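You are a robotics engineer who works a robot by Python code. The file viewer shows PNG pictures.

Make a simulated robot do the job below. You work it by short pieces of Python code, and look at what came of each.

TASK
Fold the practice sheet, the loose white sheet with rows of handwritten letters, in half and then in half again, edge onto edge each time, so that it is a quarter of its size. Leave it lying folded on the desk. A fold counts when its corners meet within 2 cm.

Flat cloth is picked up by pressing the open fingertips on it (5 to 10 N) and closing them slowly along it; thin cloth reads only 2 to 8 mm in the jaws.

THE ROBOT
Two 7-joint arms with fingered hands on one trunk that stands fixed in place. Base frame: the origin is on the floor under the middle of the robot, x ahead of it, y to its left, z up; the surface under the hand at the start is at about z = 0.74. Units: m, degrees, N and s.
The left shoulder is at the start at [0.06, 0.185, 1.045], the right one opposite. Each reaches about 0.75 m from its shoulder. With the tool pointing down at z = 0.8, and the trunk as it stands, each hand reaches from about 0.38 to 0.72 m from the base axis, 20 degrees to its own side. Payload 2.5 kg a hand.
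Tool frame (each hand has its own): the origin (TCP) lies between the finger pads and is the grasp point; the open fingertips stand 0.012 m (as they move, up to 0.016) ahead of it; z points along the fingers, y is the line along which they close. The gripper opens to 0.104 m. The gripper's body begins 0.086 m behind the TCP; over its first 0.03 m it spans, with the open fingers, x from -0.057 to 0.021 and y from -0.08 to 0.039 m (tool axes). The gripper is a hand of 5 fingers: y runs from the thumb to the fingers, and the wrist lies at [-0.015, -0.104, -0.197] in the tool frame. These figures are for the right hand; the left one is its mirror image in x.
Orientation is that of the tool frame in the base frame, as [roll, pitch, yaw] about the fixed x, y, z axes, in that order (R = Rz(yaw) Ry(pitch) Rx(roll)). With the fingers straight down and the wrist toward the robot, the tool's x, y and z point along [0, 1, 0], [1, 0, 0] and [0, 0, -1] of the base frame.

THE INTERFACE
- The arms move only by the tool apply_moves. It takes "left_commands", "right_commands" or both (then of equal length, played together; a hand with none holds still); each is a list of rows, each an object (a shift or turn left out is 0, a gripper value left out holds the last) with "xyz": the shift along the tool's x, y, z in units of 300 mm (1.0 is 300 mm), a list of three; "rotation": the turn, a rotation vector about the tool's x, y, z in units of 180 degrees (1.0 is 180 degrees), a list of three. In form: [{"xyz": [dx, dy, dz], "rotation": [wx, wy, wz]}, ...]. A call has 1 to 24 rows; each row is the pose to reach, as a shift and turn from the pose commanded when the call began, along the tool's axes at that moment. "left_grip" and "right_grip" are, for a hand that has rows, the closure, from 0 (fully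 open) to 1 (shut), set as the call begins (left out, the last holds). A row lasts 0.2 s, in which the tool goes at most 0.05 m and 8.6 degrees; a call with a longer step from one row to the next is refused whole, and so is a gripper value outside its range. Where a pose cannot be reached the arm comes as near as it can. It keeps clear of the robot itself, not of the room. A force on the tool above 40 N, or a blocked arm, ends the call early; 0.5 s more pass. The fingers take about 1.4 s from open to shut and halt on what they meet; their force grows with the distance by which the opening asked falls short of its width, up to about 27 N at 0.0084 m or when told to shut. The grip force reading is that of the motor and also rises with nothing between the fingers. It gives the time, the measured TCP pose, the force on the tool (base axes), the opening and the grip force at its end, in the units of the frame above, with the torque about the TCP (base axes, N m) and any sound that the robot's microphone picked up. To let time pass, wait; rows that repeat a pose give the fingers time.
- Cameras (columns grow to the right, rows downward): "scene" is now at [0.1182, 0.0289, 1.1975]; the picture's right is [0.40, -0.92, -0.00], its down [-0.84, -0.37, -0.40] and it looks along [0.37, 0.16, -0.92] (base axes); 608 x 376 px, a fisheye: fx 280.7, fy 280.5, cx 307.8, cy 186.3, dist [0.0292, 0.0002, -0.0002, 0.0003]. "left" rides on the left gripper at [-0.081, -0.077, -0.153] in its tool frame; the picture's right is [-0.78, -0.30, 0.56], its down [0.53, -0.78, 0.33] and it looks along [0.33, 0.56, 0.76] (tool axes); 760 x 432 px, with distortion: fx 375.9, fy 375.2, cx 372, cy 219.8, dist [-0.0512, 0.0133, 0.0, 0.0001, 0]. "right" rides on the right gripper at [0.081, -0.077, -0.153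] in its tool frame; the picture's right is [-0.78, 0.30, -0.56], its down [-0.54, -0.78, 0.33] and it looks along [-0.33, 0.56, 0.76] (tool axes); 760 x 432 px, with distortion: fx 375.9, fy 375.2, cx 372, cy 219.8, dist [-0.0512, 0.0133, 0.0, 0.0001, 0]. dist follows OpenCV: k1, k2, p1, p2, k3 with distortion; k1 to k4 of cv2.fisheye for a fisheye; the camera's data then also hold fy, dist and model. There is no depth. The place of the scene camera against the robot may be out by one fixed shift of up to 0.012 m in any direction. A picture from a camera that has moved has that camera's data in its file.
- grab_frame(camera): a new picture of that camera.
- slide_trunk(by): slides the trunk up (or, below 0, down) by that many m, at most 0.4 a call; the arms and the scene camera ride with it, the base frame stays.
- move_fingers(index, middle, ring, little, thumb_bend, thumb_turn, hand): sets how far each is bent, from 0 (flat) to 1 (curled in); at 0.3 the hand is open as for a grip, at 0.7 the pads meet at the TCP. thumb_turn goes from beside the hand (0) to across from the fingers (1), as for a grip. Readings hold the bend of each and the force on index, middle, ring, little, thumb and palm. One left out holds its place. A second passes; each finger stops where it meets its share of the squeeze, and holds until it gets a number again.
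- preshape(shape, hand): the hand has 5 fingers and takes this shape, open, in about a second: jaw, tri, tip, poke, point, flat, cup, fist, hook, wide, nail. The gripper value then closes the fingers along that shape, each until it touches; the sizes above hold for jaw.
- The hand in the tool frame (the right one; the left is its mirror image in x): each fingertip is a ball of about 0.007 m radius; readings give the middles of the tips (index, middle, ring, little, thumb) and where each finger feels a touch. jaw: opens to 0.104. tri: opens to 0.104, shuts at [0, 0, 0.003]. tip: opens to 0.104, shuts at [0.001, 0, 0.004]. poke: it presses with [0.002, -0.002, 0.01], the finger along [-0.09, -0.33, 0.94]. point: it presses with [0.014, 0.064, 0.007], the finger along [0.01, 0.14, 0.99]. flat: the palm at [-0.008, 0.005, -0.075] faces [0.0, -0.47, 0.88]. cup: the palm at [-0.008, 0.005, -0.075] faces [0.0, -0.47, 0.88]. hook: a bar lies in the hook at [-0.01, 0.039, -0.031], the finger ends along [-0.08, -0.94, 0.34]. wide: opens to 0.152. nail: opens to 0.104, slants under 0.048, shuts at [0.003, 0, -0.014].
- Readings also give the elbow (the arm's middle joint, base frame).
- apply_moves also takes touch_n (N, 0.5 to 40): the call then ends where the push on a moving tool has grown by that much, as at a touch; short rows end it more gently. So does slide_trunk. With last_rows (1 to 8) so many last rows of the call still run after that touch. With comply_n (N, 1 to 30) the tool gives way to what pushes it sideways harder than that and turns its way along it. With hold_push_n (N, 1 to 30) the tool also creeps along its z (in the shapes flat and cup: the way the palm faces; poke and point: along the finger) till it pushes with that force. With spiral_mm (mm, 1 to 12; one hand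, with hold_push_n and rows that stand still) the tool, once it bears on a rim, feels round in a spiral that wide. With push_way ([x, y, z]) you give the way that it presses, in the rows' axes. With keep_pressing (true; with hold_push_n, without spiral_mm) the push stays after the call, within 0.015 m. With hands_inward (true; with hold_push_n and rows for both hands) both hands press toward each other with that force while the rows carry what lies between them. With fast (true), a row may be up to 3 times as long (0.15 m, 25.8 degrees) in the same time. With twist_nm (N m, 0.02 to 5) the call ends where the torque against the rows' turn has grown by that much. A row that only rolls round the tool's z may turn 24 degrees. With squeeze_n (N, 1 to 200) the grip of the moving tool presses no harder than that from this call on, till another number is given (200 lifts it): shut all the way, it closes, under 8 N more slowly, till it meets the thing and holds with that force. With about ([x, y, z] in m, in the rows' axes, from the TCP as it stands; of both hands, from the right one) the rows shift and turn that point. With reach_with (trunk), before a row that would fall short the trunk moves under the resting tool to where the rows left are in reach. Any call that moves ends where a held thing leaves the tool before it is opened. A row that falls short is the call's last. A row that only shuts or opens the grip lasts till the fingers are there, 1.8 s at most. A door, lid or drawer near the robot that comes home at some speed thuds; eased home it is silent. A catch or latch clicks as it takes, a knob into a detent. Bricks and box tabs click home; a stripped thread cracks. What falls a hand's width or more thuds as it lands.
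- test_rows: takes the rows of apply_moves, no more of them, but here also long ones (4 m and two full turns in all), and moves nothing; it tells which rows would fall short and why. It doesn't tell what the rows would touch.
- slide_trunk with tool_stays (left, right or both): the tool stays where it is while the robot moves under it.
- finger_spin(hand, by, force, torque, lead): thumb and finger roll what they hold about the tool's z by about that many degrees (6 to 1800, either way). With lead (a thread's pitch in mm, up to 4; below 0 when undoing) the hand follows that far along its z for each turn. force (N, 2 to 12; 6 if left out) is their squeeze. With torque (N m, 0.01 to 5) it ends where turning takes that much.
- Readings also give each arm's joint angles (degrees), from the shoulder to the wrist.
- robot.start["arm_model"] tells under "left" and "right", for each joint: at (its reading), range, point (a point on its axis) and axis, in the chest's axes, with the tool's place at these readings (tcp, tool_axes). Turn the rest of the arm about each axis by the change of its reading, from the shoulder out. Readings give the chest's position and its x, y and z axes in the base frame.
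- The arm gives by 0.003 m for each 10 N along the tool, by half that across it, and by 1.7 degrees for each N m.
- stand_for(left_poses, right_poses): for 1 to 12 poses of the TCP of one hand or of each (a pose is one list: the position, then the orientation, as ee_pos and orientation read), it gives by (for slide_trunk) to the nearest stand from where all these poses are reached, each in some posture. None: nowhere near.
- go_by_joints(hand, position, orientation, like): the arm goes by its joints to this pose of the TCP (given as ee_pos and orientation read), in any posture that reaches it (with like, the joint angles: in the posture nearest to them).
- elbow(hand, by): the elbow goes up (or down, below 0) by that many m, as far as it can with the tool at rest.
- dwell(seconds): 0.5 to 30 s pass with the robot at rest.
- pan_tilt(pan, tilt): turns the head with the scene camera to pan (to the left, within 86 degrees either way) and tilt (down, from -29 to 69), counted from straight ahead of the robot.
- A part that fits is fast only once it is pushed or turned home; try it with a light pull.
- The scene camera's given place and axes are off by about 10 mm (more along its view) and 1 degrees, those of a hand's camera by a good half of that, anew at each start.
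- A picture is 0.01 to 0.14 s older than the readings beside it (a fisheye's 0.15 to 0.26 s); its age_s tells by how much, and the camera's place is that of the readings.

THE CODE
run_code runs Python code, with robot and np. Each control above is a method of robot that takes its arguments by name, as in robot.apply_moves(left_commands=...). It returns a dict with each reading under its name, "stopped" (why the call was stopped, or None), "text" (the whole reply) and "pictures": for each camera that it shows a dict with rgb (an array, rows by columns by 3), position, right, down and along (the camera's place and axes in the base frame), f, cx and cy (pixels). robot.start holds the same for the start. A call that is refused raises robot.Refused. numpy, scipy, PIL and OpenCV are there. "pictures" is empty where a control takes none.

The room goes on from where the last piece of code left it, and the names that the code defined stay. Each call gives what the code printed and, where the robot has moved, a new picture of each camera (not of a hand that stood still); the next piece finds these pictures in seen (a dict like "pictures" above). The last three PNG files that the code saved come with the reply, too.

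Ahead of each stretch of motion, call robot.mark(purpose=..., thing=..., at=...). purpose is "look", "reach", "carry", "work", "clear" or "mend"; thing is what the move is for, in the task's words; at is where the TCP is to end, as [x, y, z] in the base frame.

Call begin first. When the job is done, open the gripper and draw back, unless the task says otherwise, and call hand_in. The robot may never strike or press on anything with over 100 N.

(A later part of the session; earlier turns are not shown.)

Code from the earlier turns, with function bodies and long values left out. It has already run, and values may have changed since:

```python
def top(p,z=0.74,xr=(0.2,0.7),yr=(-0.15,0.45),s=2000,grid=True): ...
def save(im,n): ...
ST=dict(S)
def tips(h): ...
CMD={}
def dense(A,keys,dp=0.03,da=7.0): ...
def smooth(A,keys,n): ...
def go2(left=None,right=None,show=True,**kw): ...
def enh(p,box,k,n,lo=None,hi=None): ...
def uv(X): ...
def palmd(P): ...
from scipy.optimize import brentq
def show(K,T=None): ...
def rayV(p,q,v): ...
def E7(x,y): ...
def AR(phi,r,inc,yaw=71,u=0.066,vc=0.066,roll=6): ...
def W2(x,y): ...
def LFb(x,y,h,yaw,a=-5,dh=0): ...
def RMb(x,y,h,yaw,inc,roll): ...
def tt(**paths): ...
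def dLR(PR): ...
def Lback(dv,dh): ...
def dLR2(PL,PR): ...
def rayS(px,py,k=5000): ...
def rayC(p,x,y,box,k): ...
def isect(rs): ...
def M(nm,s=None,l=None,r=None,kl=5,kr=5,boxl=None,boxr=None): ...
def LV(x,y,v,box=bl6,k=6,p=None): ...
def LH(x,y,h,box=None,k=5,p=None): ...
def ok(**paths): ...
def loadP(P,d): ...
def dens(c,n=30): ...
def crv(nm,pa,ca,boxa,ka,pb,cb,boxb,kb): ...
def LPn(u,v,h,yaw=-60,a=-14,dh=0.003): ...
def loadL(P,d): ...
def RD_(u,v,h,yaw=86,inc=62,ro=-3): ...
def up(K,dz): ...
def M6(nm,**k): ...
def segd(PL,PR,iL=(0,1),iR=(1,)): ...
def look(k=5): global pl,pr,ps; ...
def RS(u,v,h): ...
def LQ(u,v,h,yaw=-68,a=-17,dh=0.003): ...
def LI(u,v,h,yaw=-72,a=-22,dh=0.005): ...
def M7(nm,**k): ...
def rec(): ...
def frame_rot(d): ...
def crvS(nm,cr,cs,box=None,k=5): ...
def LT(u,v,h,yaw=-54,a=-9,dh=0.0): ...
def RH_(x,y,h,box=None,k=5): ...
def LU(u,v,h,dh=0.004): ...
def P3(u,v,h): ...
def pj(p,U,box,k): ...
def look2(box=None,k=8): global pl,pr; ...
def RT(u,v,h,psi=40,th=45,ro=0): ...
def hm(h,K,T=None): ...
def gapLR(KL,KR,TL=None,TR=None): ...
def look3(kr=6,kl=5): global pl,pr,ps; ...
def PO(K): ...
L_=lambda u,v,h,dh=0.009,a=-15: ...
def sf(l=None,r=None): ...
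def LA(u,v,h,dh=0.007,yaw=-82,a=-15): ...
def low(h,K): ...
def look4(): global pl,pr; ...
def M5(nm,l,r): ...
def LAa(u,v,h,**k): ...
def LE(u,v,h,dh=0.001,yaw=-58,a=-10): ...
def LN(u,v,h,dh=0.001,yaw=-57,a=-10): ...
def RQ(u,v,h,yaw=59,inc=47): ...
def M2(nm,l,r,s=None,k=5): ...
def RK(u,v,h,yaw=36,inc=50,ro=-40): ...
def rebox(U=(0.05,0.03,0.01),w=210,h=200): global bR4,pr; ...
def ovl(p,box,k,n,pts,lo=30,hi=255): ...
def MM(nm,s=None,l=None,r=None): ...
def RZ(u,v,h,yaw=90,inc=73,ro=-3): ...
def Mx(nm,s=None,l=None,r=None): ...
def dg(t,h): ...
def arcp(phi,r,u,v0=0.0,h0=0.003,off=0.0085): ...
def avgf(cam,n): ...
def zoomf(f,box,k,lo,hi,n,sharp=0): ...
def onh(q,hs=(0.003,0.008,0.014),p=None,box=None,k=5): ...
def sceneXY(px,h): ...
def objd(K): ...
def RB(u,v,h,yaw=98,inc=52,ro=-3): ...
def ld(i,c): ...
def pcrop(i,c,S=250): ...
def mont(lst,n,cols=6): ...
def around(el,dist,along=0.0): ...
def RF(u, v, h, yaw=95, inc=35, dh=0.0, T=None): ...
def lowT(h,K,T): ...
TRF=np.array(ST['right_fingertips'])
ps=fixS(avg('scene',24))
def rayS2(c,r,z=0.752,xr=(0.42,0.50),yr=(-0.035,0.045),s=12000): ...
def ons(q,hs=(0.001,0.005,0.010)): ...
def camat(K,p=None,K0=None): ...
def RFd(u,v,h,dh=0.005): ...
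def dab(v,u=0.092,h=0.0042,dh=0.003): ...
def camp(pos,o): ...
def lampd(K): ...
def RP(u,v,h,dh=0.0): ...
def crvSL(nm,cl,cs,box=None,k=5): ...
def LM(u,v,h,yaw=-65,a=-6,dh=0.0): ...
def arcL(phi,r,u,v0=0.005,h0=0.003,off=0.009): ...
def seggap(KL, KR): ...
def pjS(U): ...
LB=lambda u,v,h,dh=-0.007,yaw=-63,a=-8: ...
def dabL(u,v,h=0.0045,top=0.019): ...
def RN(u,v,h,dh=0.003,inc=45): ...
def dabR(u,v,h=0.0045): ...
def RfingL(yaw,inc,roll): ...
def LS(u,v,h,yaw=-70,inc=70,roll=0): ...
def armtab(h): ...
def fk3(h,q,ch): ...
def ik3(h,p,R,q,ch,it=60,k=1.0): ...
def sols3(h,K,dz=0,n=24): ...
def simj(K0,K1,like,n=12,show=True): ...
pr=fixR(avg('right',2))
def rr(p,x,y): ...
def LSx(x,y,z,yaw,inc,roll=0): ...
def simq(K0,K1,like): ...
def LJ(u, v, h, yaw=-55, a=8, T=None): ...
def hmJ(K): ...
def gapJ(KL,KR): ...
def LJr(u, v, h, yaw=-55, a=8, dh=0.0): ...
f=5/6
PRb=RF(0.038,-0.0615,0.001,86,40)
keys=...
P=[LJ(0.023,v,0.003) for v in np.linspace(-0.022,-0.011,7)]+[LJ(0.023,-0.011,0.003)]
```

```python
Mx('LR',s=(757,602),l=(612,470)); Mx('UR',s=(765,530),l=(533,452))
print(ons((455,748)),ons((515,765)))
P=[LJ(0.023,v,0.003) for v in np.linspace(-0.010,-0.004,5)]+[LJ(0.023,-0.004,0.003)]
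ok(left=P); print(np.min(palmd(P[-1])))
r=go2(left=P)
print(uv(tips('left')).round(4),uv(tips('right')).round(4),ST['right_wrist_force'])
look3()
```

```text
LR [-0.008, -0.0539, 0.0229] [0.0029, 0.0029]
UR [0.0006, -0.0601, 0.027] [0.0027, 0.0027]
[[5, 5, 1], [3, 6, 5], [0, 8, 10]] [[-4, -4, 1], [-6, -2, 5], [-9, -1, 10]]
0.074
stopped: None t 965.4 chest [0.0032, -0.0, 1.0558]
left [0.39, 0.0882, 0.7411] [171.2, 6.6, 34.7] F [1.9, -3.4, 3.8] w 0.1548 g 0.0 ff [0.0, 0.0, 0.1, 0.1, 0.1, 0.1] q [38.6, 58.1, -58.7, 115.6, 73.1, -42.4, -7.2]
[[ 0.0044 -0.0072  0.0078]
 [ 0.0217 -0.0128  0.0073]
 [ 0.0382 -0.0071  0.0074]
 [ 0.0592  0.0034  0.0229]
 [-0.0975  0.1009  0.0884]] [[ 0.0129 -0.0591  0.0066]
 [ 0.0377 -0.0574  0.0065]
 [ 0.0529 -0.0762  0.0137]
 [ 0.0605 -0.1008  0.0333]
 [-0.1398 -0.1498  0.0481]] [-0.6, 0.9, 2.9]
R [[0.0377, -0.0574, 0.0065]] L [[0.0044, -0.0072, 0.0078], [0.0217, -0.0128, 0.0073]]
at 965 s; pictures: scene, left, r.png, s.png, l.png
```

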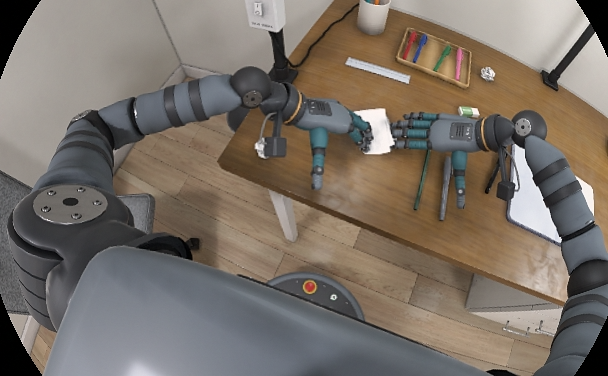

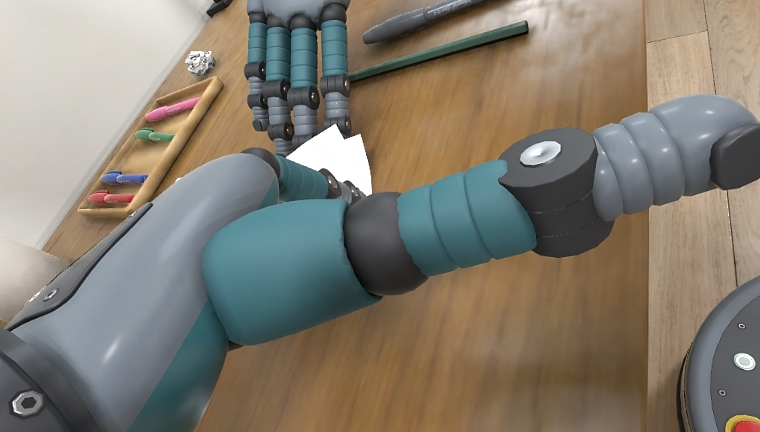

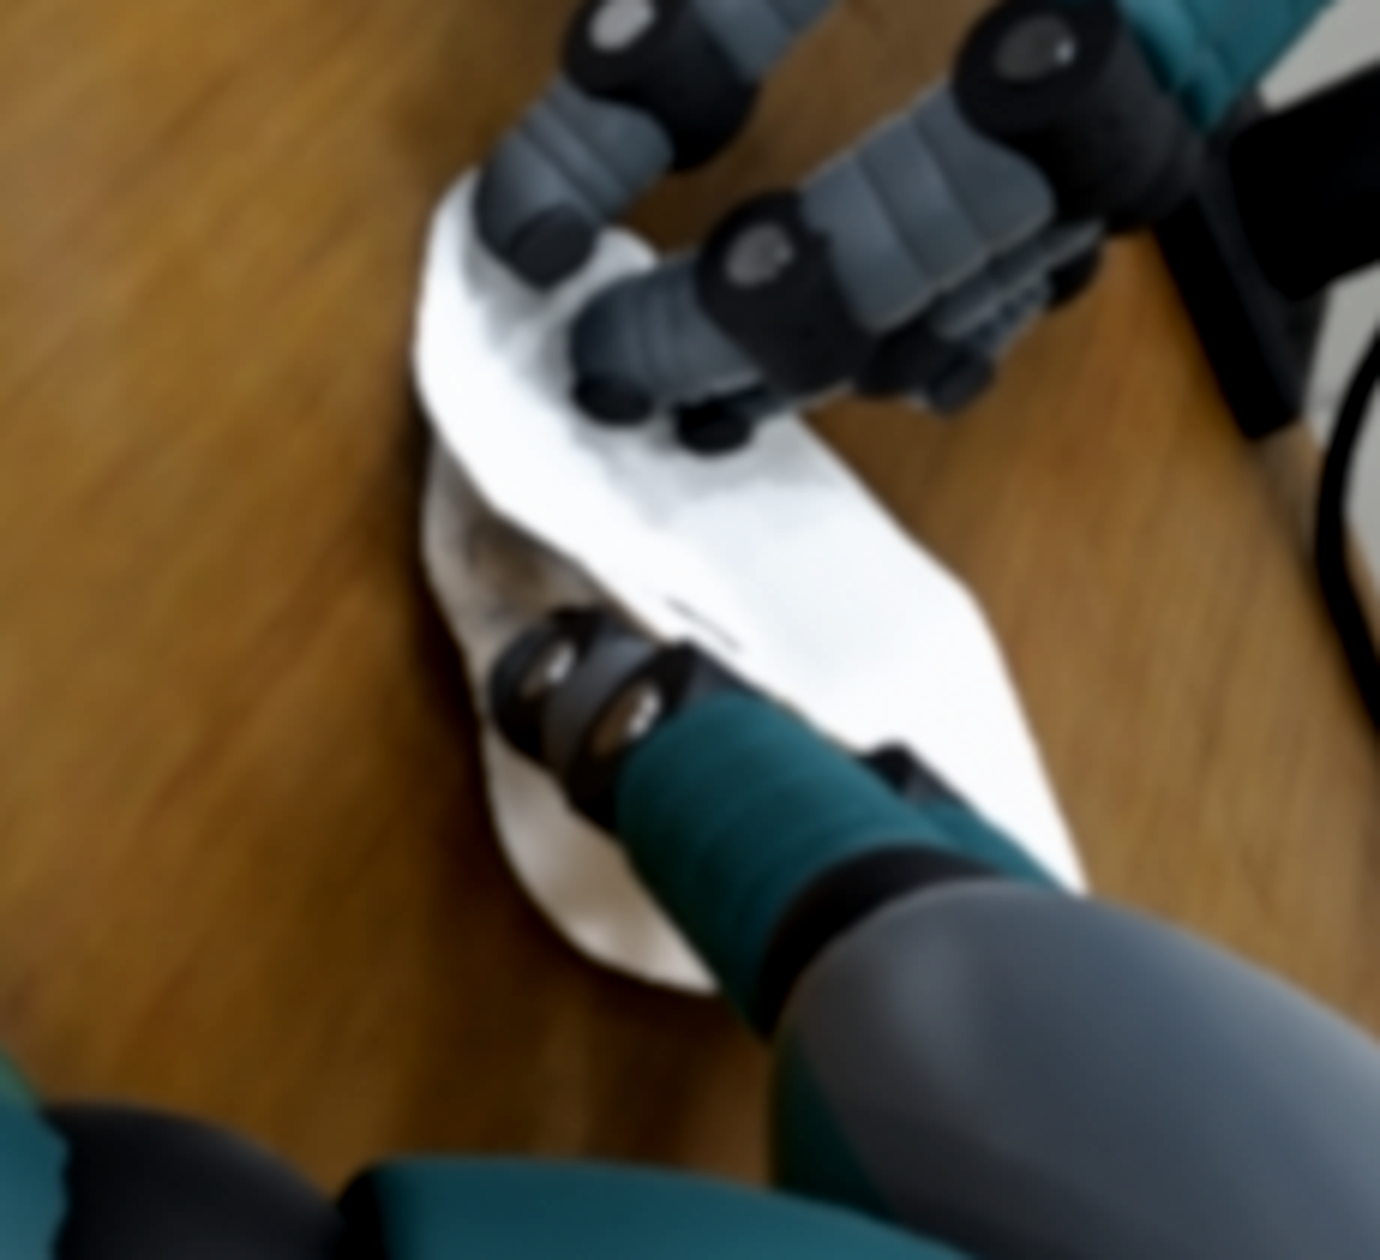

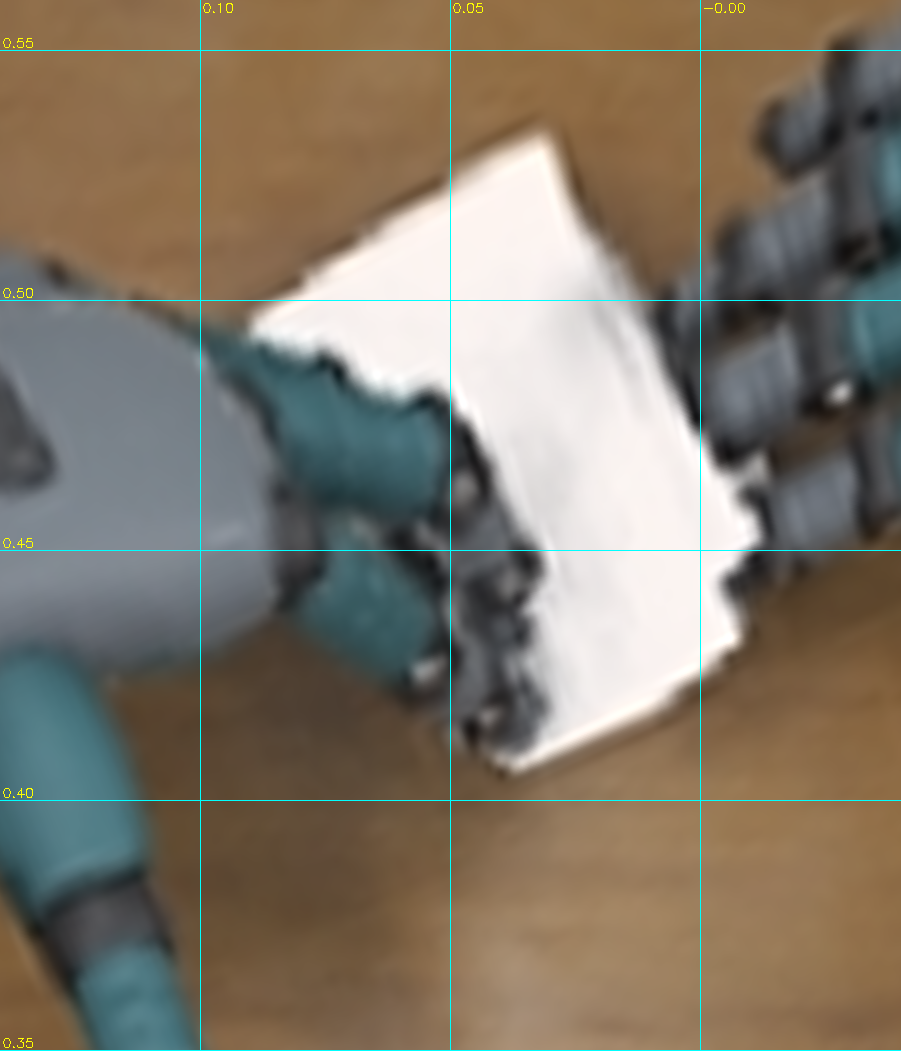

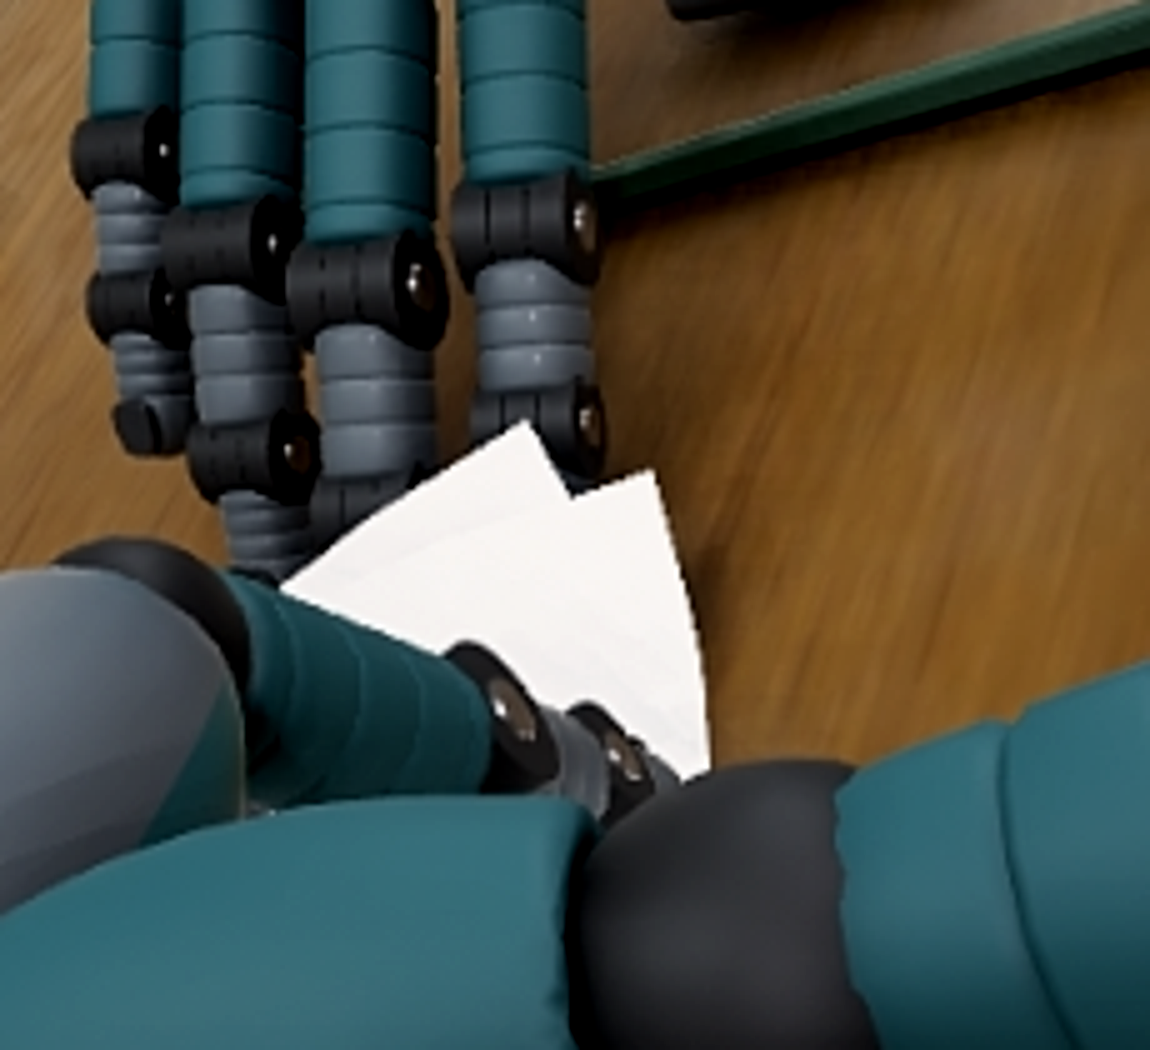

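```python
Mx('LR',s=(740,640),l=(652,470)); Mx('UR',s=(762,533),l=(527,421))
f=5/6
for q in [(610,228),(655,255),(800,410),(900,520),(975,595)]: print(q,onh((q[0]*f,q[1]*f),(0.002,0.006,0.011)))
print(ons((515,772)),ons((455,735)),ons((250,325)),ons((547,133),(0.005,0.015,0.025)))
```

```text
LR [-0.0102, -0.0498, 0.0169] [0.0023, 0.0023]
UR [0.0013, -0.0599, 0.0257] [0.0028, 0.0028]
(610, 228) [[30, 14, 2], [24, 7, 6], [16, -2, 11]]
(655, 255) [[39, 16, 2], [33, 10, 6], [25, 1, 11]]
(800, 410) [[72, 16, 2], [65, 9, 6], [56, 0, 11]]
(900, 520) [[99, 15, 2], [90, 8, 6], [80, -1, 11]]
(975, 595) [[121, 15, 2], [112, 8, 6], [101, 0, 11]]
[[-5, -3, 1], [-7, -2, 5], [-10, 0, 10]] [[8, 4, 1], [5, 5, 5], [2, 6, 10]] [[100, -1, 1], [97, 1, 5], [93, 2, 10]] [[101, -70, 5], [93, -66, 15], [85, -61, 25]]
at 965 s; pictures: none, as the robot has not moved
```

```python
K5=LJ(0.040,-0.004,0.032)
P=[LJ(0.023,-0.003,0.003),LJ(0.023,-0.004,0.006),LJ(0.023,-0.006,0.010),LJ(0.024,-0.007,0.016),LJ(0.027,-0.006,0.024),LJ(0.034,-0.005,0.030),K5]
ok(left=P)
robot.mark(purpose='reach',thing='practice sheet',at=K5[0].tolist())
r=go2(left=P)
look3()
```

```text
stopped: stopped in row 6 (left hand): the held thing left the tool; the commanded pose is now the measured one t 966.9 chest [0.0038, 0.0003, 1.0557]
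left [0.3912, 0.0909, 0.7526] [171.9, 6.7, 34.7] F [-0.3, -0.1, -0.4] w 0.1546 g 0.1 ff [0.1, 0.1, 0.0, 0.0, 0.1, 0.1] q [40.1, 58.2, -57.9, 116.7, 73.6, -45.1, -5.5]
stopped: None t 967.9 chest [0.0038, 0.0004, 1.0558]
left [0.4031, 0.0998, 0.7714] [172.2, 6.2, 34.9] F [0.5, -0.4, -0.5] w 0.1546 g 0.0 ff [0.0, 0.0, 0.1, 0.0, 0.0, 0.0] q [43.2, 58.4, -56.4, 115.1, 77.5, -48.2, -7.6]
R [[0.0371, -0.0595, 0.0077]] L [[0.0213, -0.0029, 0.0369], [0.0382, -0.004, 0.0343]]
at 968 s; pictures: scene, left, r.png, s.png, l.png
```

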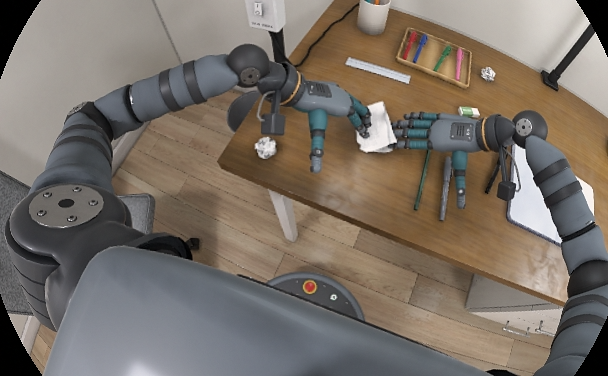

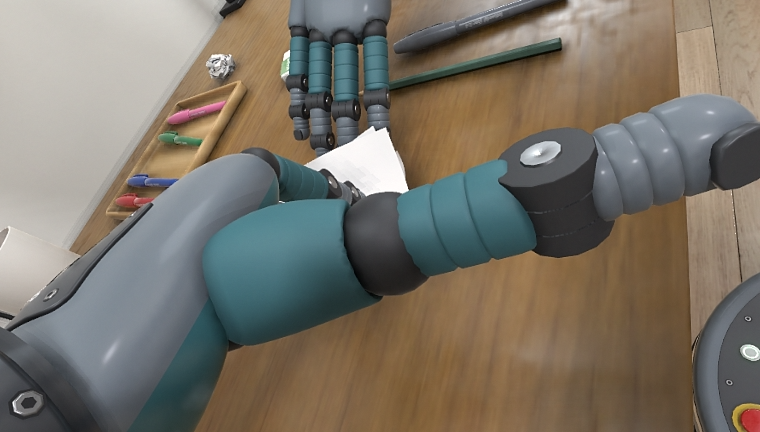

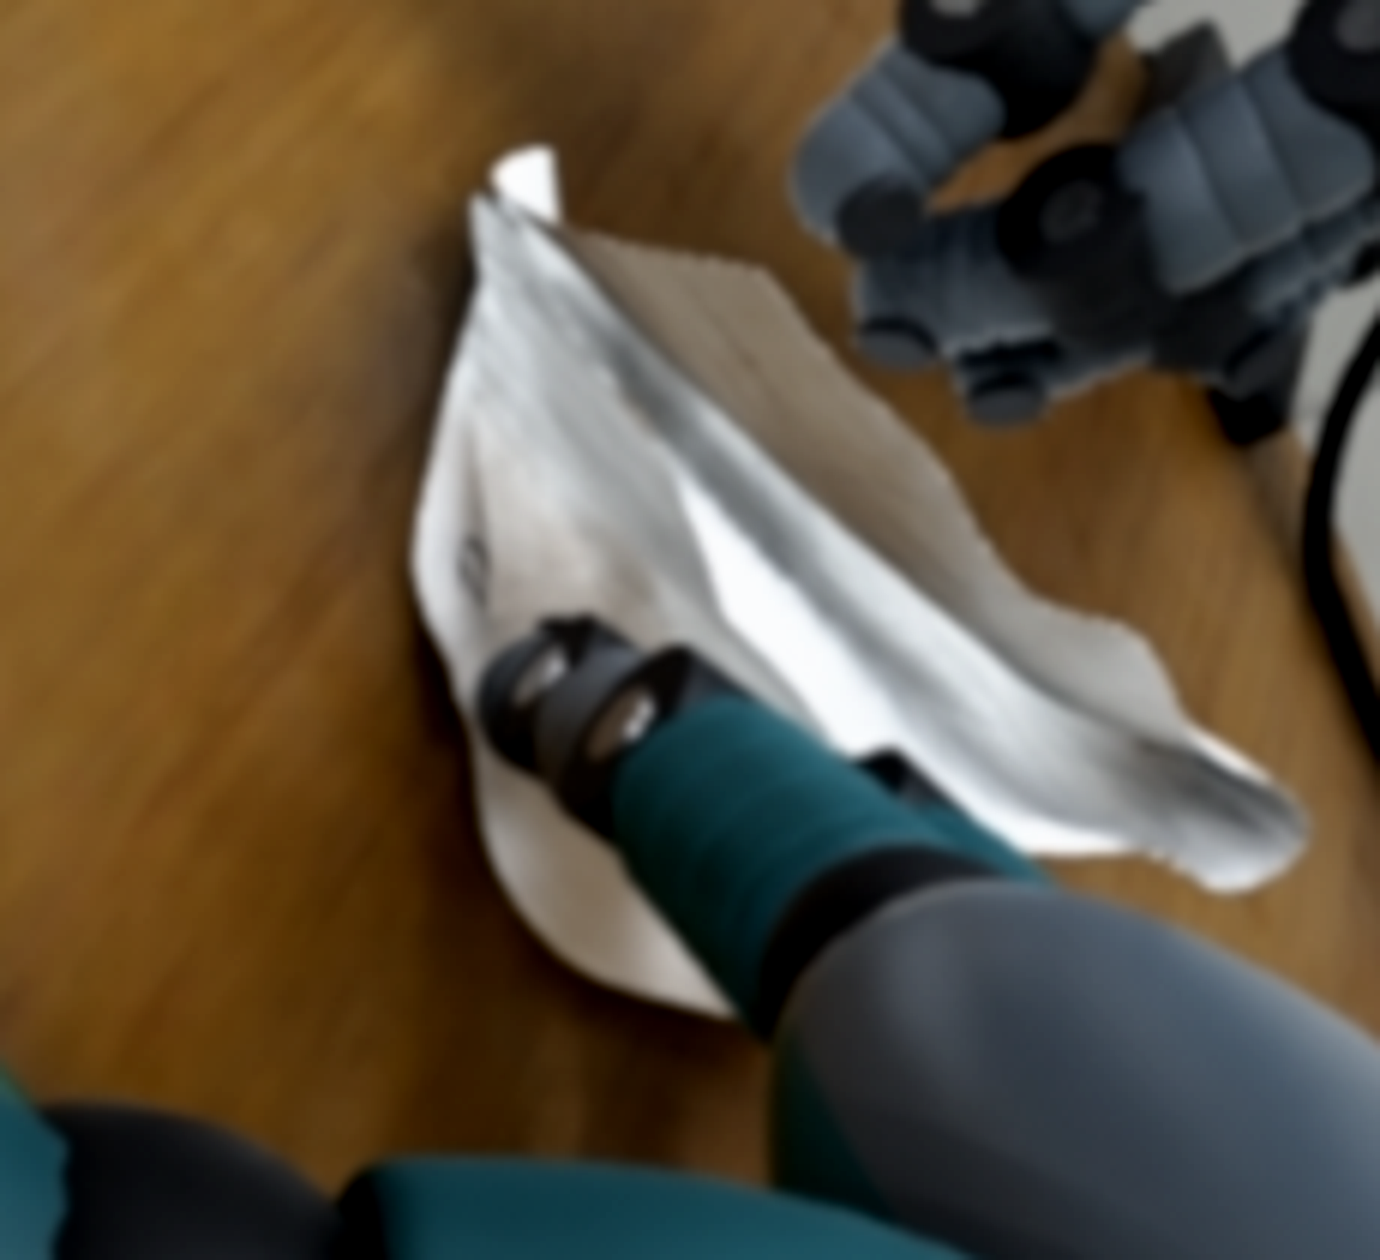

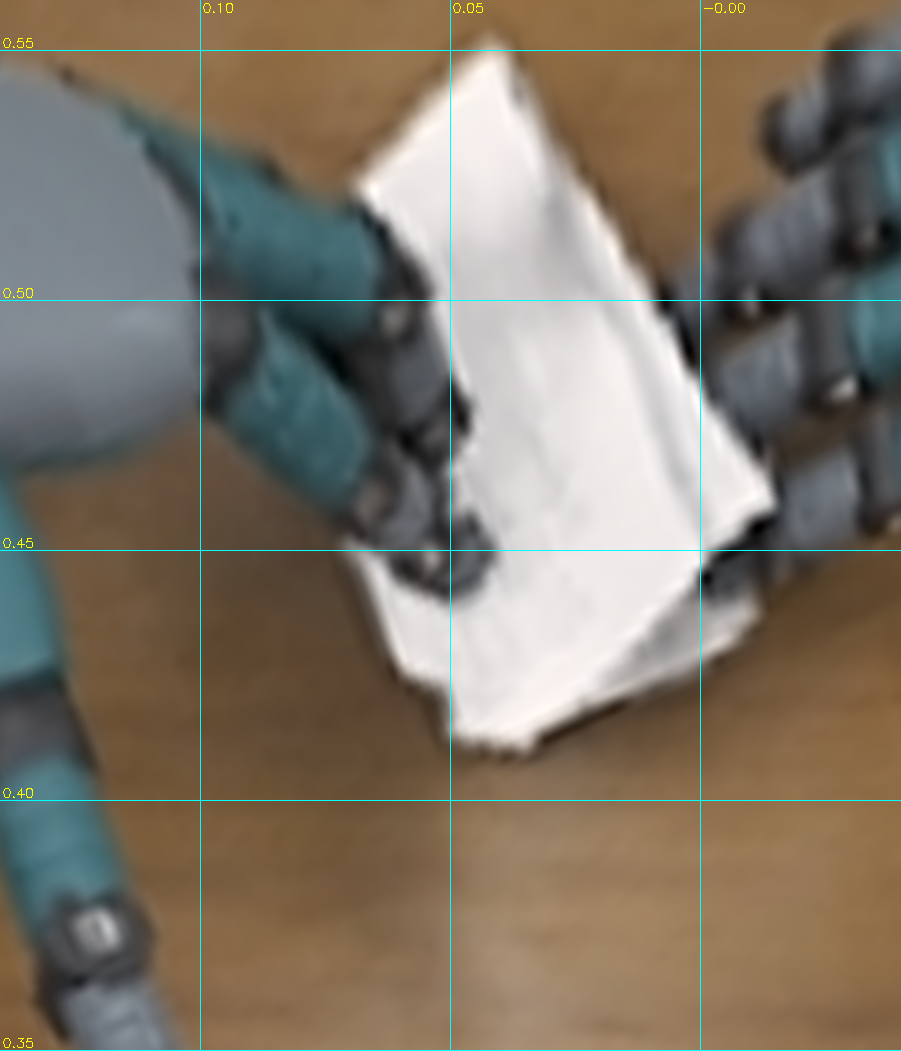

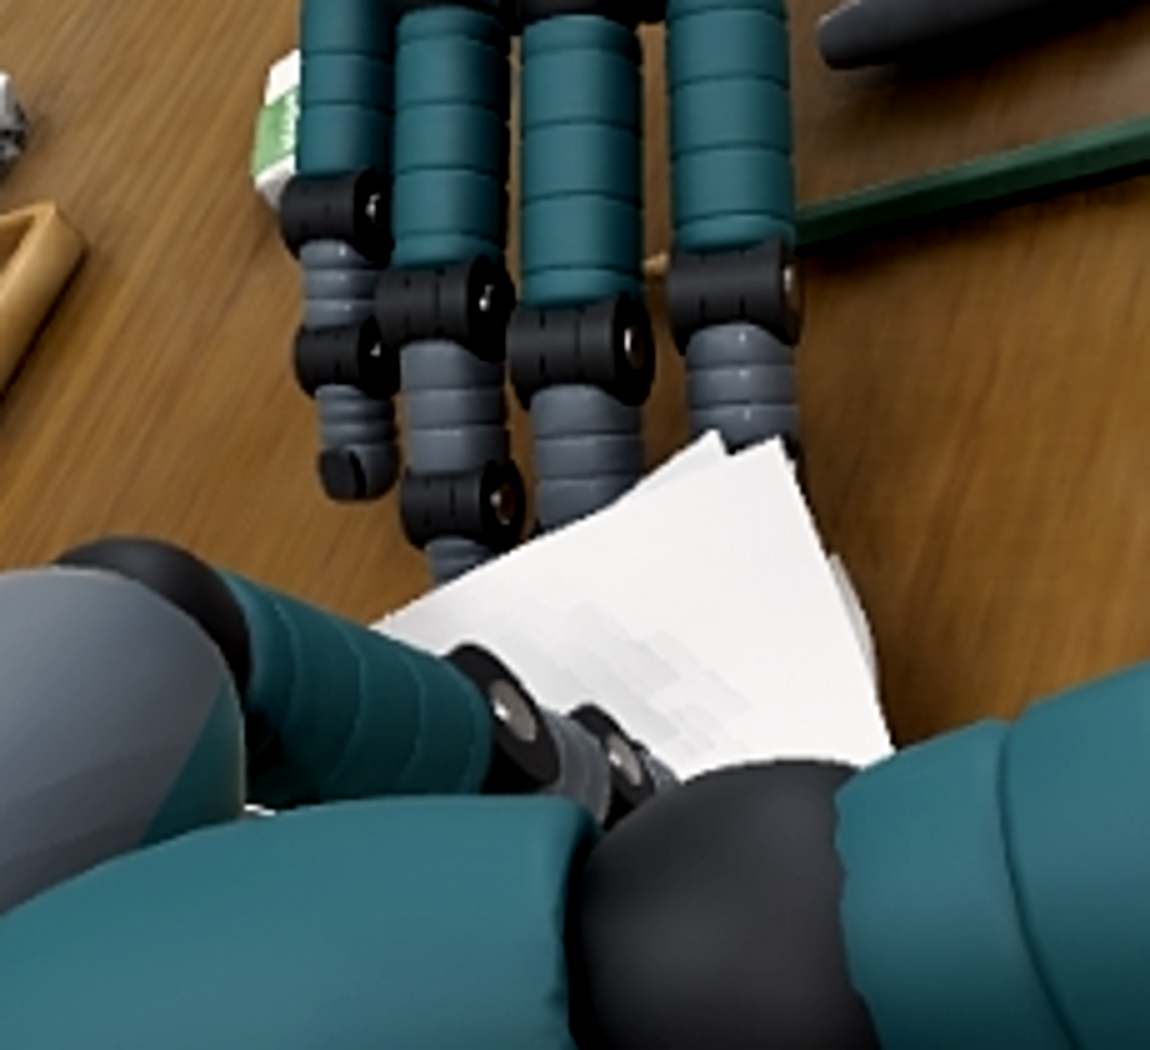

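```python
f=5/6
Mx('LR',s=(697,545),l=(780,436),r=(762*f,268*f))
Mx('UR',s=(775,505),l=(715,430),r=(722*f,612*f))
Mx('UR',s=(775,505),l=(715,430))
Mx('CR',s=(493,38),r=(1305*f,830*f))
Mx('LL',s=(760,610),l=(835,555),r=(415*f,560*f))
Mx('ridge',s=(530,752),r=(492*f,180*f))
Mx('spine near',s=(452,738),r=(550*f,148*f))
print(ons((400,670)),ons((345,545)),ons((358,185),(0.005,0.02,0.03)))
enh(pr,(400,20,500,120),12,'r.png',45,255); save(top(ps,0.745,(0.39,0.47),(0.0,0.08),12000),'s.png')
```

```text
LR [-0.008, -0.0409, 0.0436] [0.0008, 0.0009, 0.0004]
UR [0.0021, -0.0637, 0.0319] [0.0039, 0.0028, 0.0011]
UR [0.0011, -0.0624, 0.0327] [0.0033, 0.0033]
CR [0.0871, -0.052, 0.0513] [0.0026, 0.0026]
LL [-0.005, -0.0564, 0.0095] [0.0021, 0.0046, 0.0046]
ridge [-0.0047, -0.0063, 0.0094] [0.0027, 0.0027]
spine near [0.0054, 0.0058, 0.0092] [0.0026, 0.0026]
[[24, 7, 1], [22, 8, 5], [19, 10, 10]] [[52, 4, 1], [49, 6, 5], [46, 7, 10]] [[111, -32, 5], [98, -27, 20], [90, -23, 30]]
at 968 s; pictures: r.png, s.png
```

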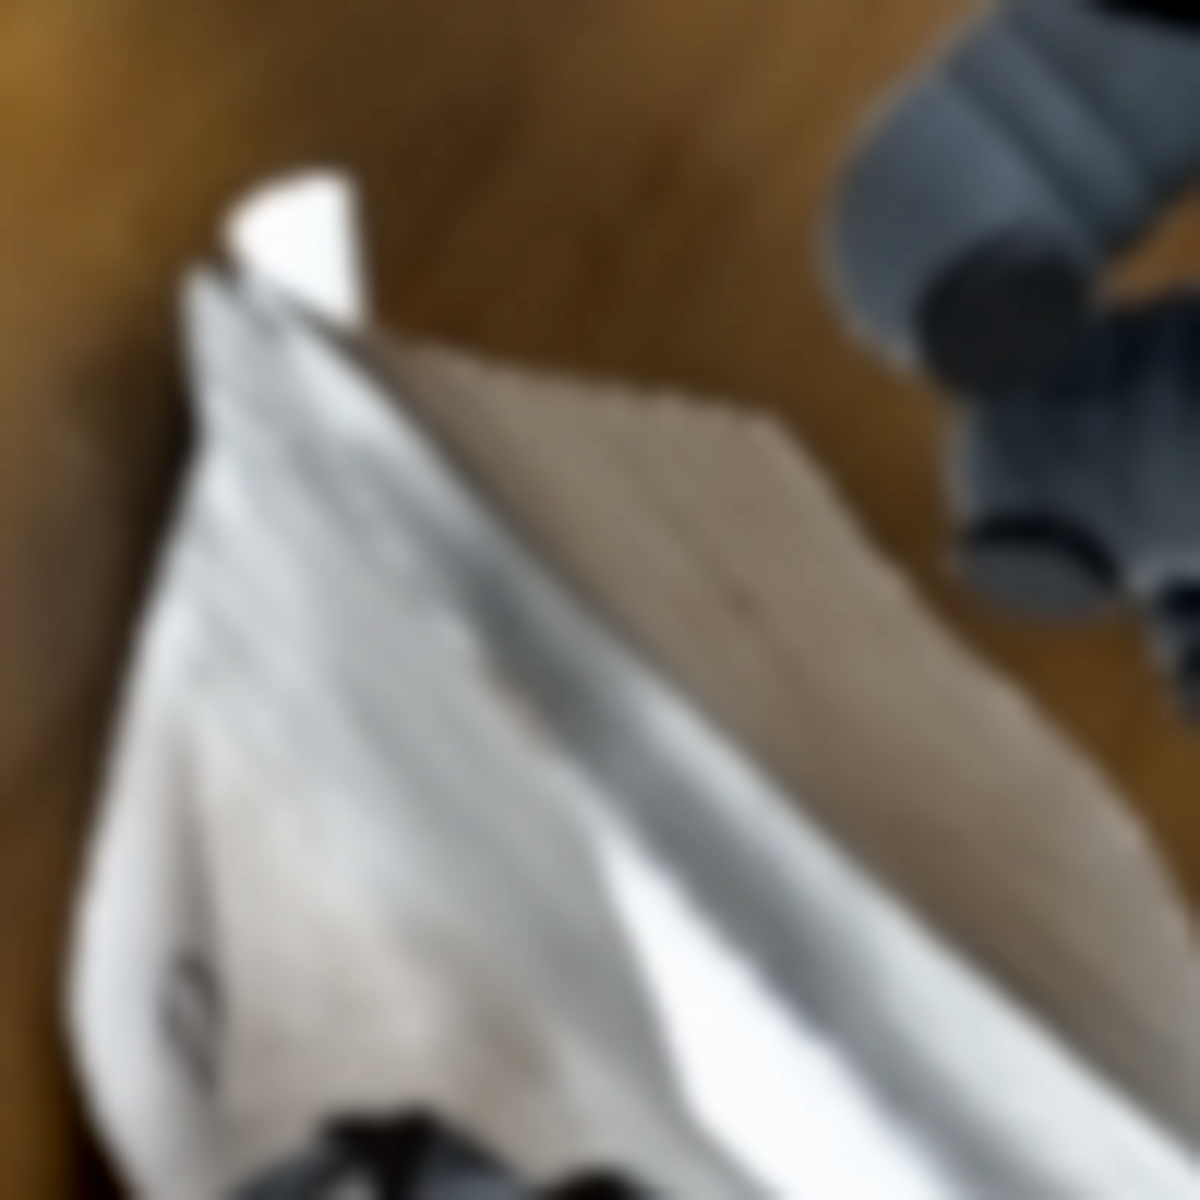

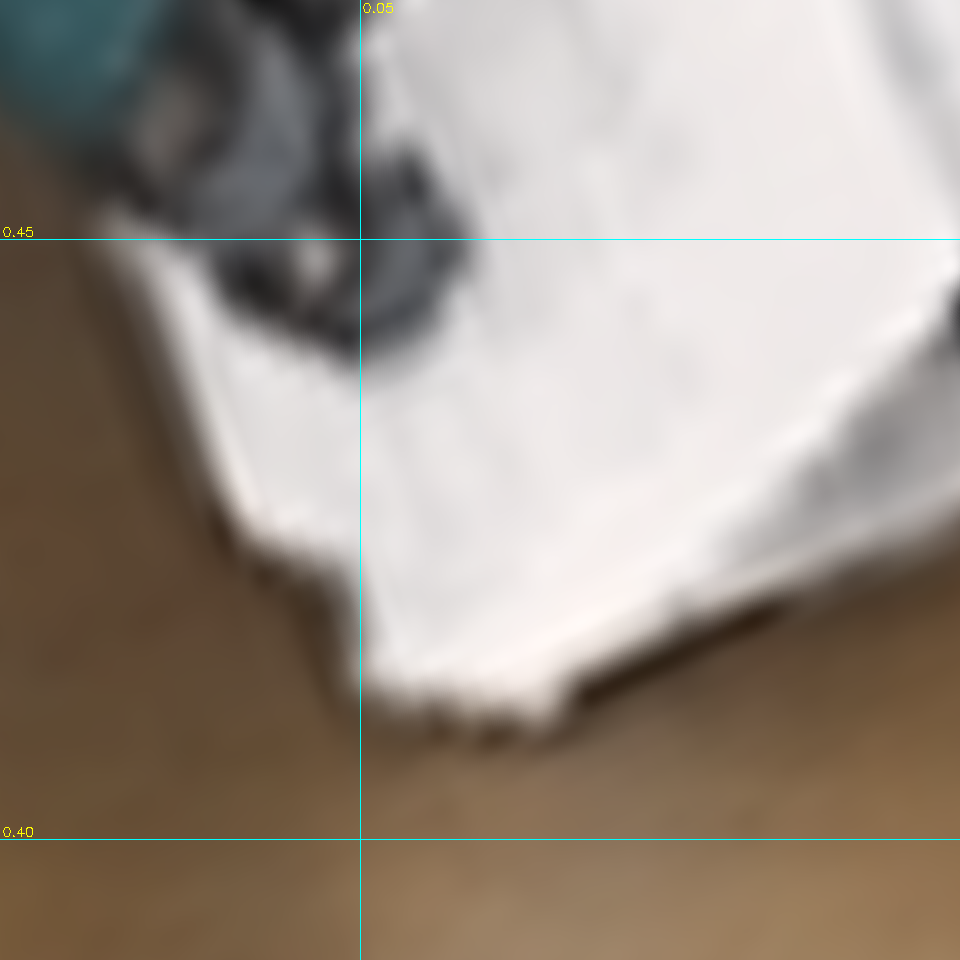

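```python
def onplane(p,q,box,k,u0,slope):
    o,d=rayC(p,*q,box,k); f=lambda t:(lambda U:U[0]-(u0+slope*U[1]))(np.ravel(uv(o+t*d)))
    t=brentq(f,0.05,0.6); return (np.ravel(uv(o+t*d))*1000).round(1).tolist()
print(uv(pr['position']))
for u0,sl in((0.002,0.2),(-0.002,0.14)):
    print(u0,[onplane(pr,q,(400,20,500,120),12,u0,sl) for q in [(350,175),(290,180),(230,225),(300,300),(420,345),(600,385),(770,415)]])
print('inner',[onplane(pr,q,(400,20,500,120),12,-0.002,-0.05) for q in [(190,265),(290,330),(450,600),(590,820),(700,1120)]])
print('bottom',[onplane(pr,q,(400,20,500,120),12,-0.002,0.05) for q in [(190,265),(205,440),(140,660),(70,980),(130,1190)]])
f=5/6
print('LR edge',[onh((x*f,y*f),(0.04,0.046,0.052)) for x,y in [(762,268),(850,380),(945,470),(1020,590),(1130,630),(1190,725),(1305,830)]])
```

```text
[[-0.1439 -0.1826  0.1187]]
0.002 [[1.5, -2.7, 15.3], [2.0, 0.0, 11.2], [1.9, -0.7, 7.5], [-0.2, -10.8, 13.5], [-2.0, -20.0, 21.8], [-4.1, -30.5, 32.8], [-5.8, -38.8, 42.1]]
-0.002 [[-3.2, -8.4, 18.6], [-2.8, -6.0, 14.8], [-2.9, -6.7, 11.2], [-4.2, -15.6, 16.4], [-5.3, -23.9, 24.1], [-6.7, -33.3, 34.4], [-7.7, -40.8, 43.2]]
inner [[-1.7, -6.2, 7.8], [-1.3, -13.7, 13.8], [-0.3, -34.1, 22.4], [0.5, -49.4, 29.2], [1.3, -66.6, 33.9]]
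bottom [[-2.3, -7.0, 8.3], [-3.0, -19.5, 10.0], [-3.6, -31.4, 6.8], [-4.5, -49.1, 3.8], [-5.1, -62.9, 8.4]]
LR edge [[[-2, -35, 40], [-13, -46, 46], [-24, -57, 52]], [[13, -37, 40], [1, -48, 46], [-11, -59, 52]], [[32, -35, 40], [19, -46, 46], [5, -58, 52]], [[48, -40, 40], [34, -51, 46], [19, -62, 52]], [[78, -28, 40], [61, -40, 46], [44, -52, 52]], [[95, -32, 40], [76, -44, 46], [58, -55, 52]], [[134, -28, 40], [113, -40, 46], [92, -51, 52]]]
at 968 s; pictures: none, as the robot has not moved
```

```python
KL=LJ(0.075,-0.035,0.0055)
keys=[LJ(0.058,-0.008,0.036),LJ(0.072,-0.022,0.030),LJ(0.075,-0.032,0.018),LJ(0.075,-0.035,0.009)]
P=smooth(CMD['left'],keys,11)+[LJ(0.075,-0.035,0.007),KL,KL]
print(min(gapJ(K,CMD['right']) for K in P),lampd(KL)); ok(left=P)
robot.mark(purpose='work',thing='practice sheet',at=KL[0].tolist())
r=go2(left=P)
KR=RF(0.036,-0.092,0.022,86,40)
P=[RF(0.038,-0.0615,0.006,86,40)]+smooth(RF(0.038,-0.0615,0.006,86,40),[RF(0.038,-0.064,0.0105,86,40),RF(0.037,-0.078,0.013,86,40),KR],8)
ok(right=P); print(objd(KR))
robot.mark(purpose='reach',thing='practice sheet',at=KR[0].tolist())
r=go2(right=P)
rebox((0.04,-0.035,0.01),230,210); look3()
```

```text
0.0163 0.034
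stopped: None t 970.8 chest [0.0037, 0.0004, 1.0558]
left [0.4512, 0.0891, 0.7449] [172.0, 6.3, 34.9] F [0.3, 1.0, 3.0] w 0.1546 g 0.0 ff [0.0, 0.0, 0.0, 0.0, 0.0, 0.0] q [45.2, 48.9, -57.6, 100.7, 79.0, -48.3, -15.6]
{'eraser': 0.104, 'ball2': 0.248, 'tray1': 0.179, 'tray2': 0.145, 'tray3': 0.146}
stopped: stopped in row 7 (left hand): the held thing left the tool; the commanded pose is now the measured one t 972.6 chest [0.0039, 0.0003, 1.055]
right [0.4902, -0.1172, 0.7363] [-176.7, 14.2, -172.2] F [-0.1, 0.4, 0.1] w 0.1668 g 0.1 ff [0.0, 0.1, 0.0, 0.1, 0.1, 0.1] q [57.0, 41.0, -63.0, 82.8, -88.7, 64.1, 107.6]
stopped: None t 973.5 chest [0.0039, 0.0001, 1.0551]
right [0.4955, -0.127, 0.7467] [-176.8, 14.4, -172.1] F [0.3, 0.5, -0.5] w 0.1668 g 0.1 ff [0.0, 0.0, 0.0, 0.0, 0.1, 0.0] q [58.1, 41.6, -62.2, 81.4, -87.2, 65.8, 106.0]
(324, 0, 554, 210)
R [[0.0353, -0.0917, 0.0224]] L [[0.0578, -0.0361, 0.0105], [0.0754, -0.038, 0.0081]]
at 974 s; pictures: scene, right, left, r.png, s.png, l.png
```

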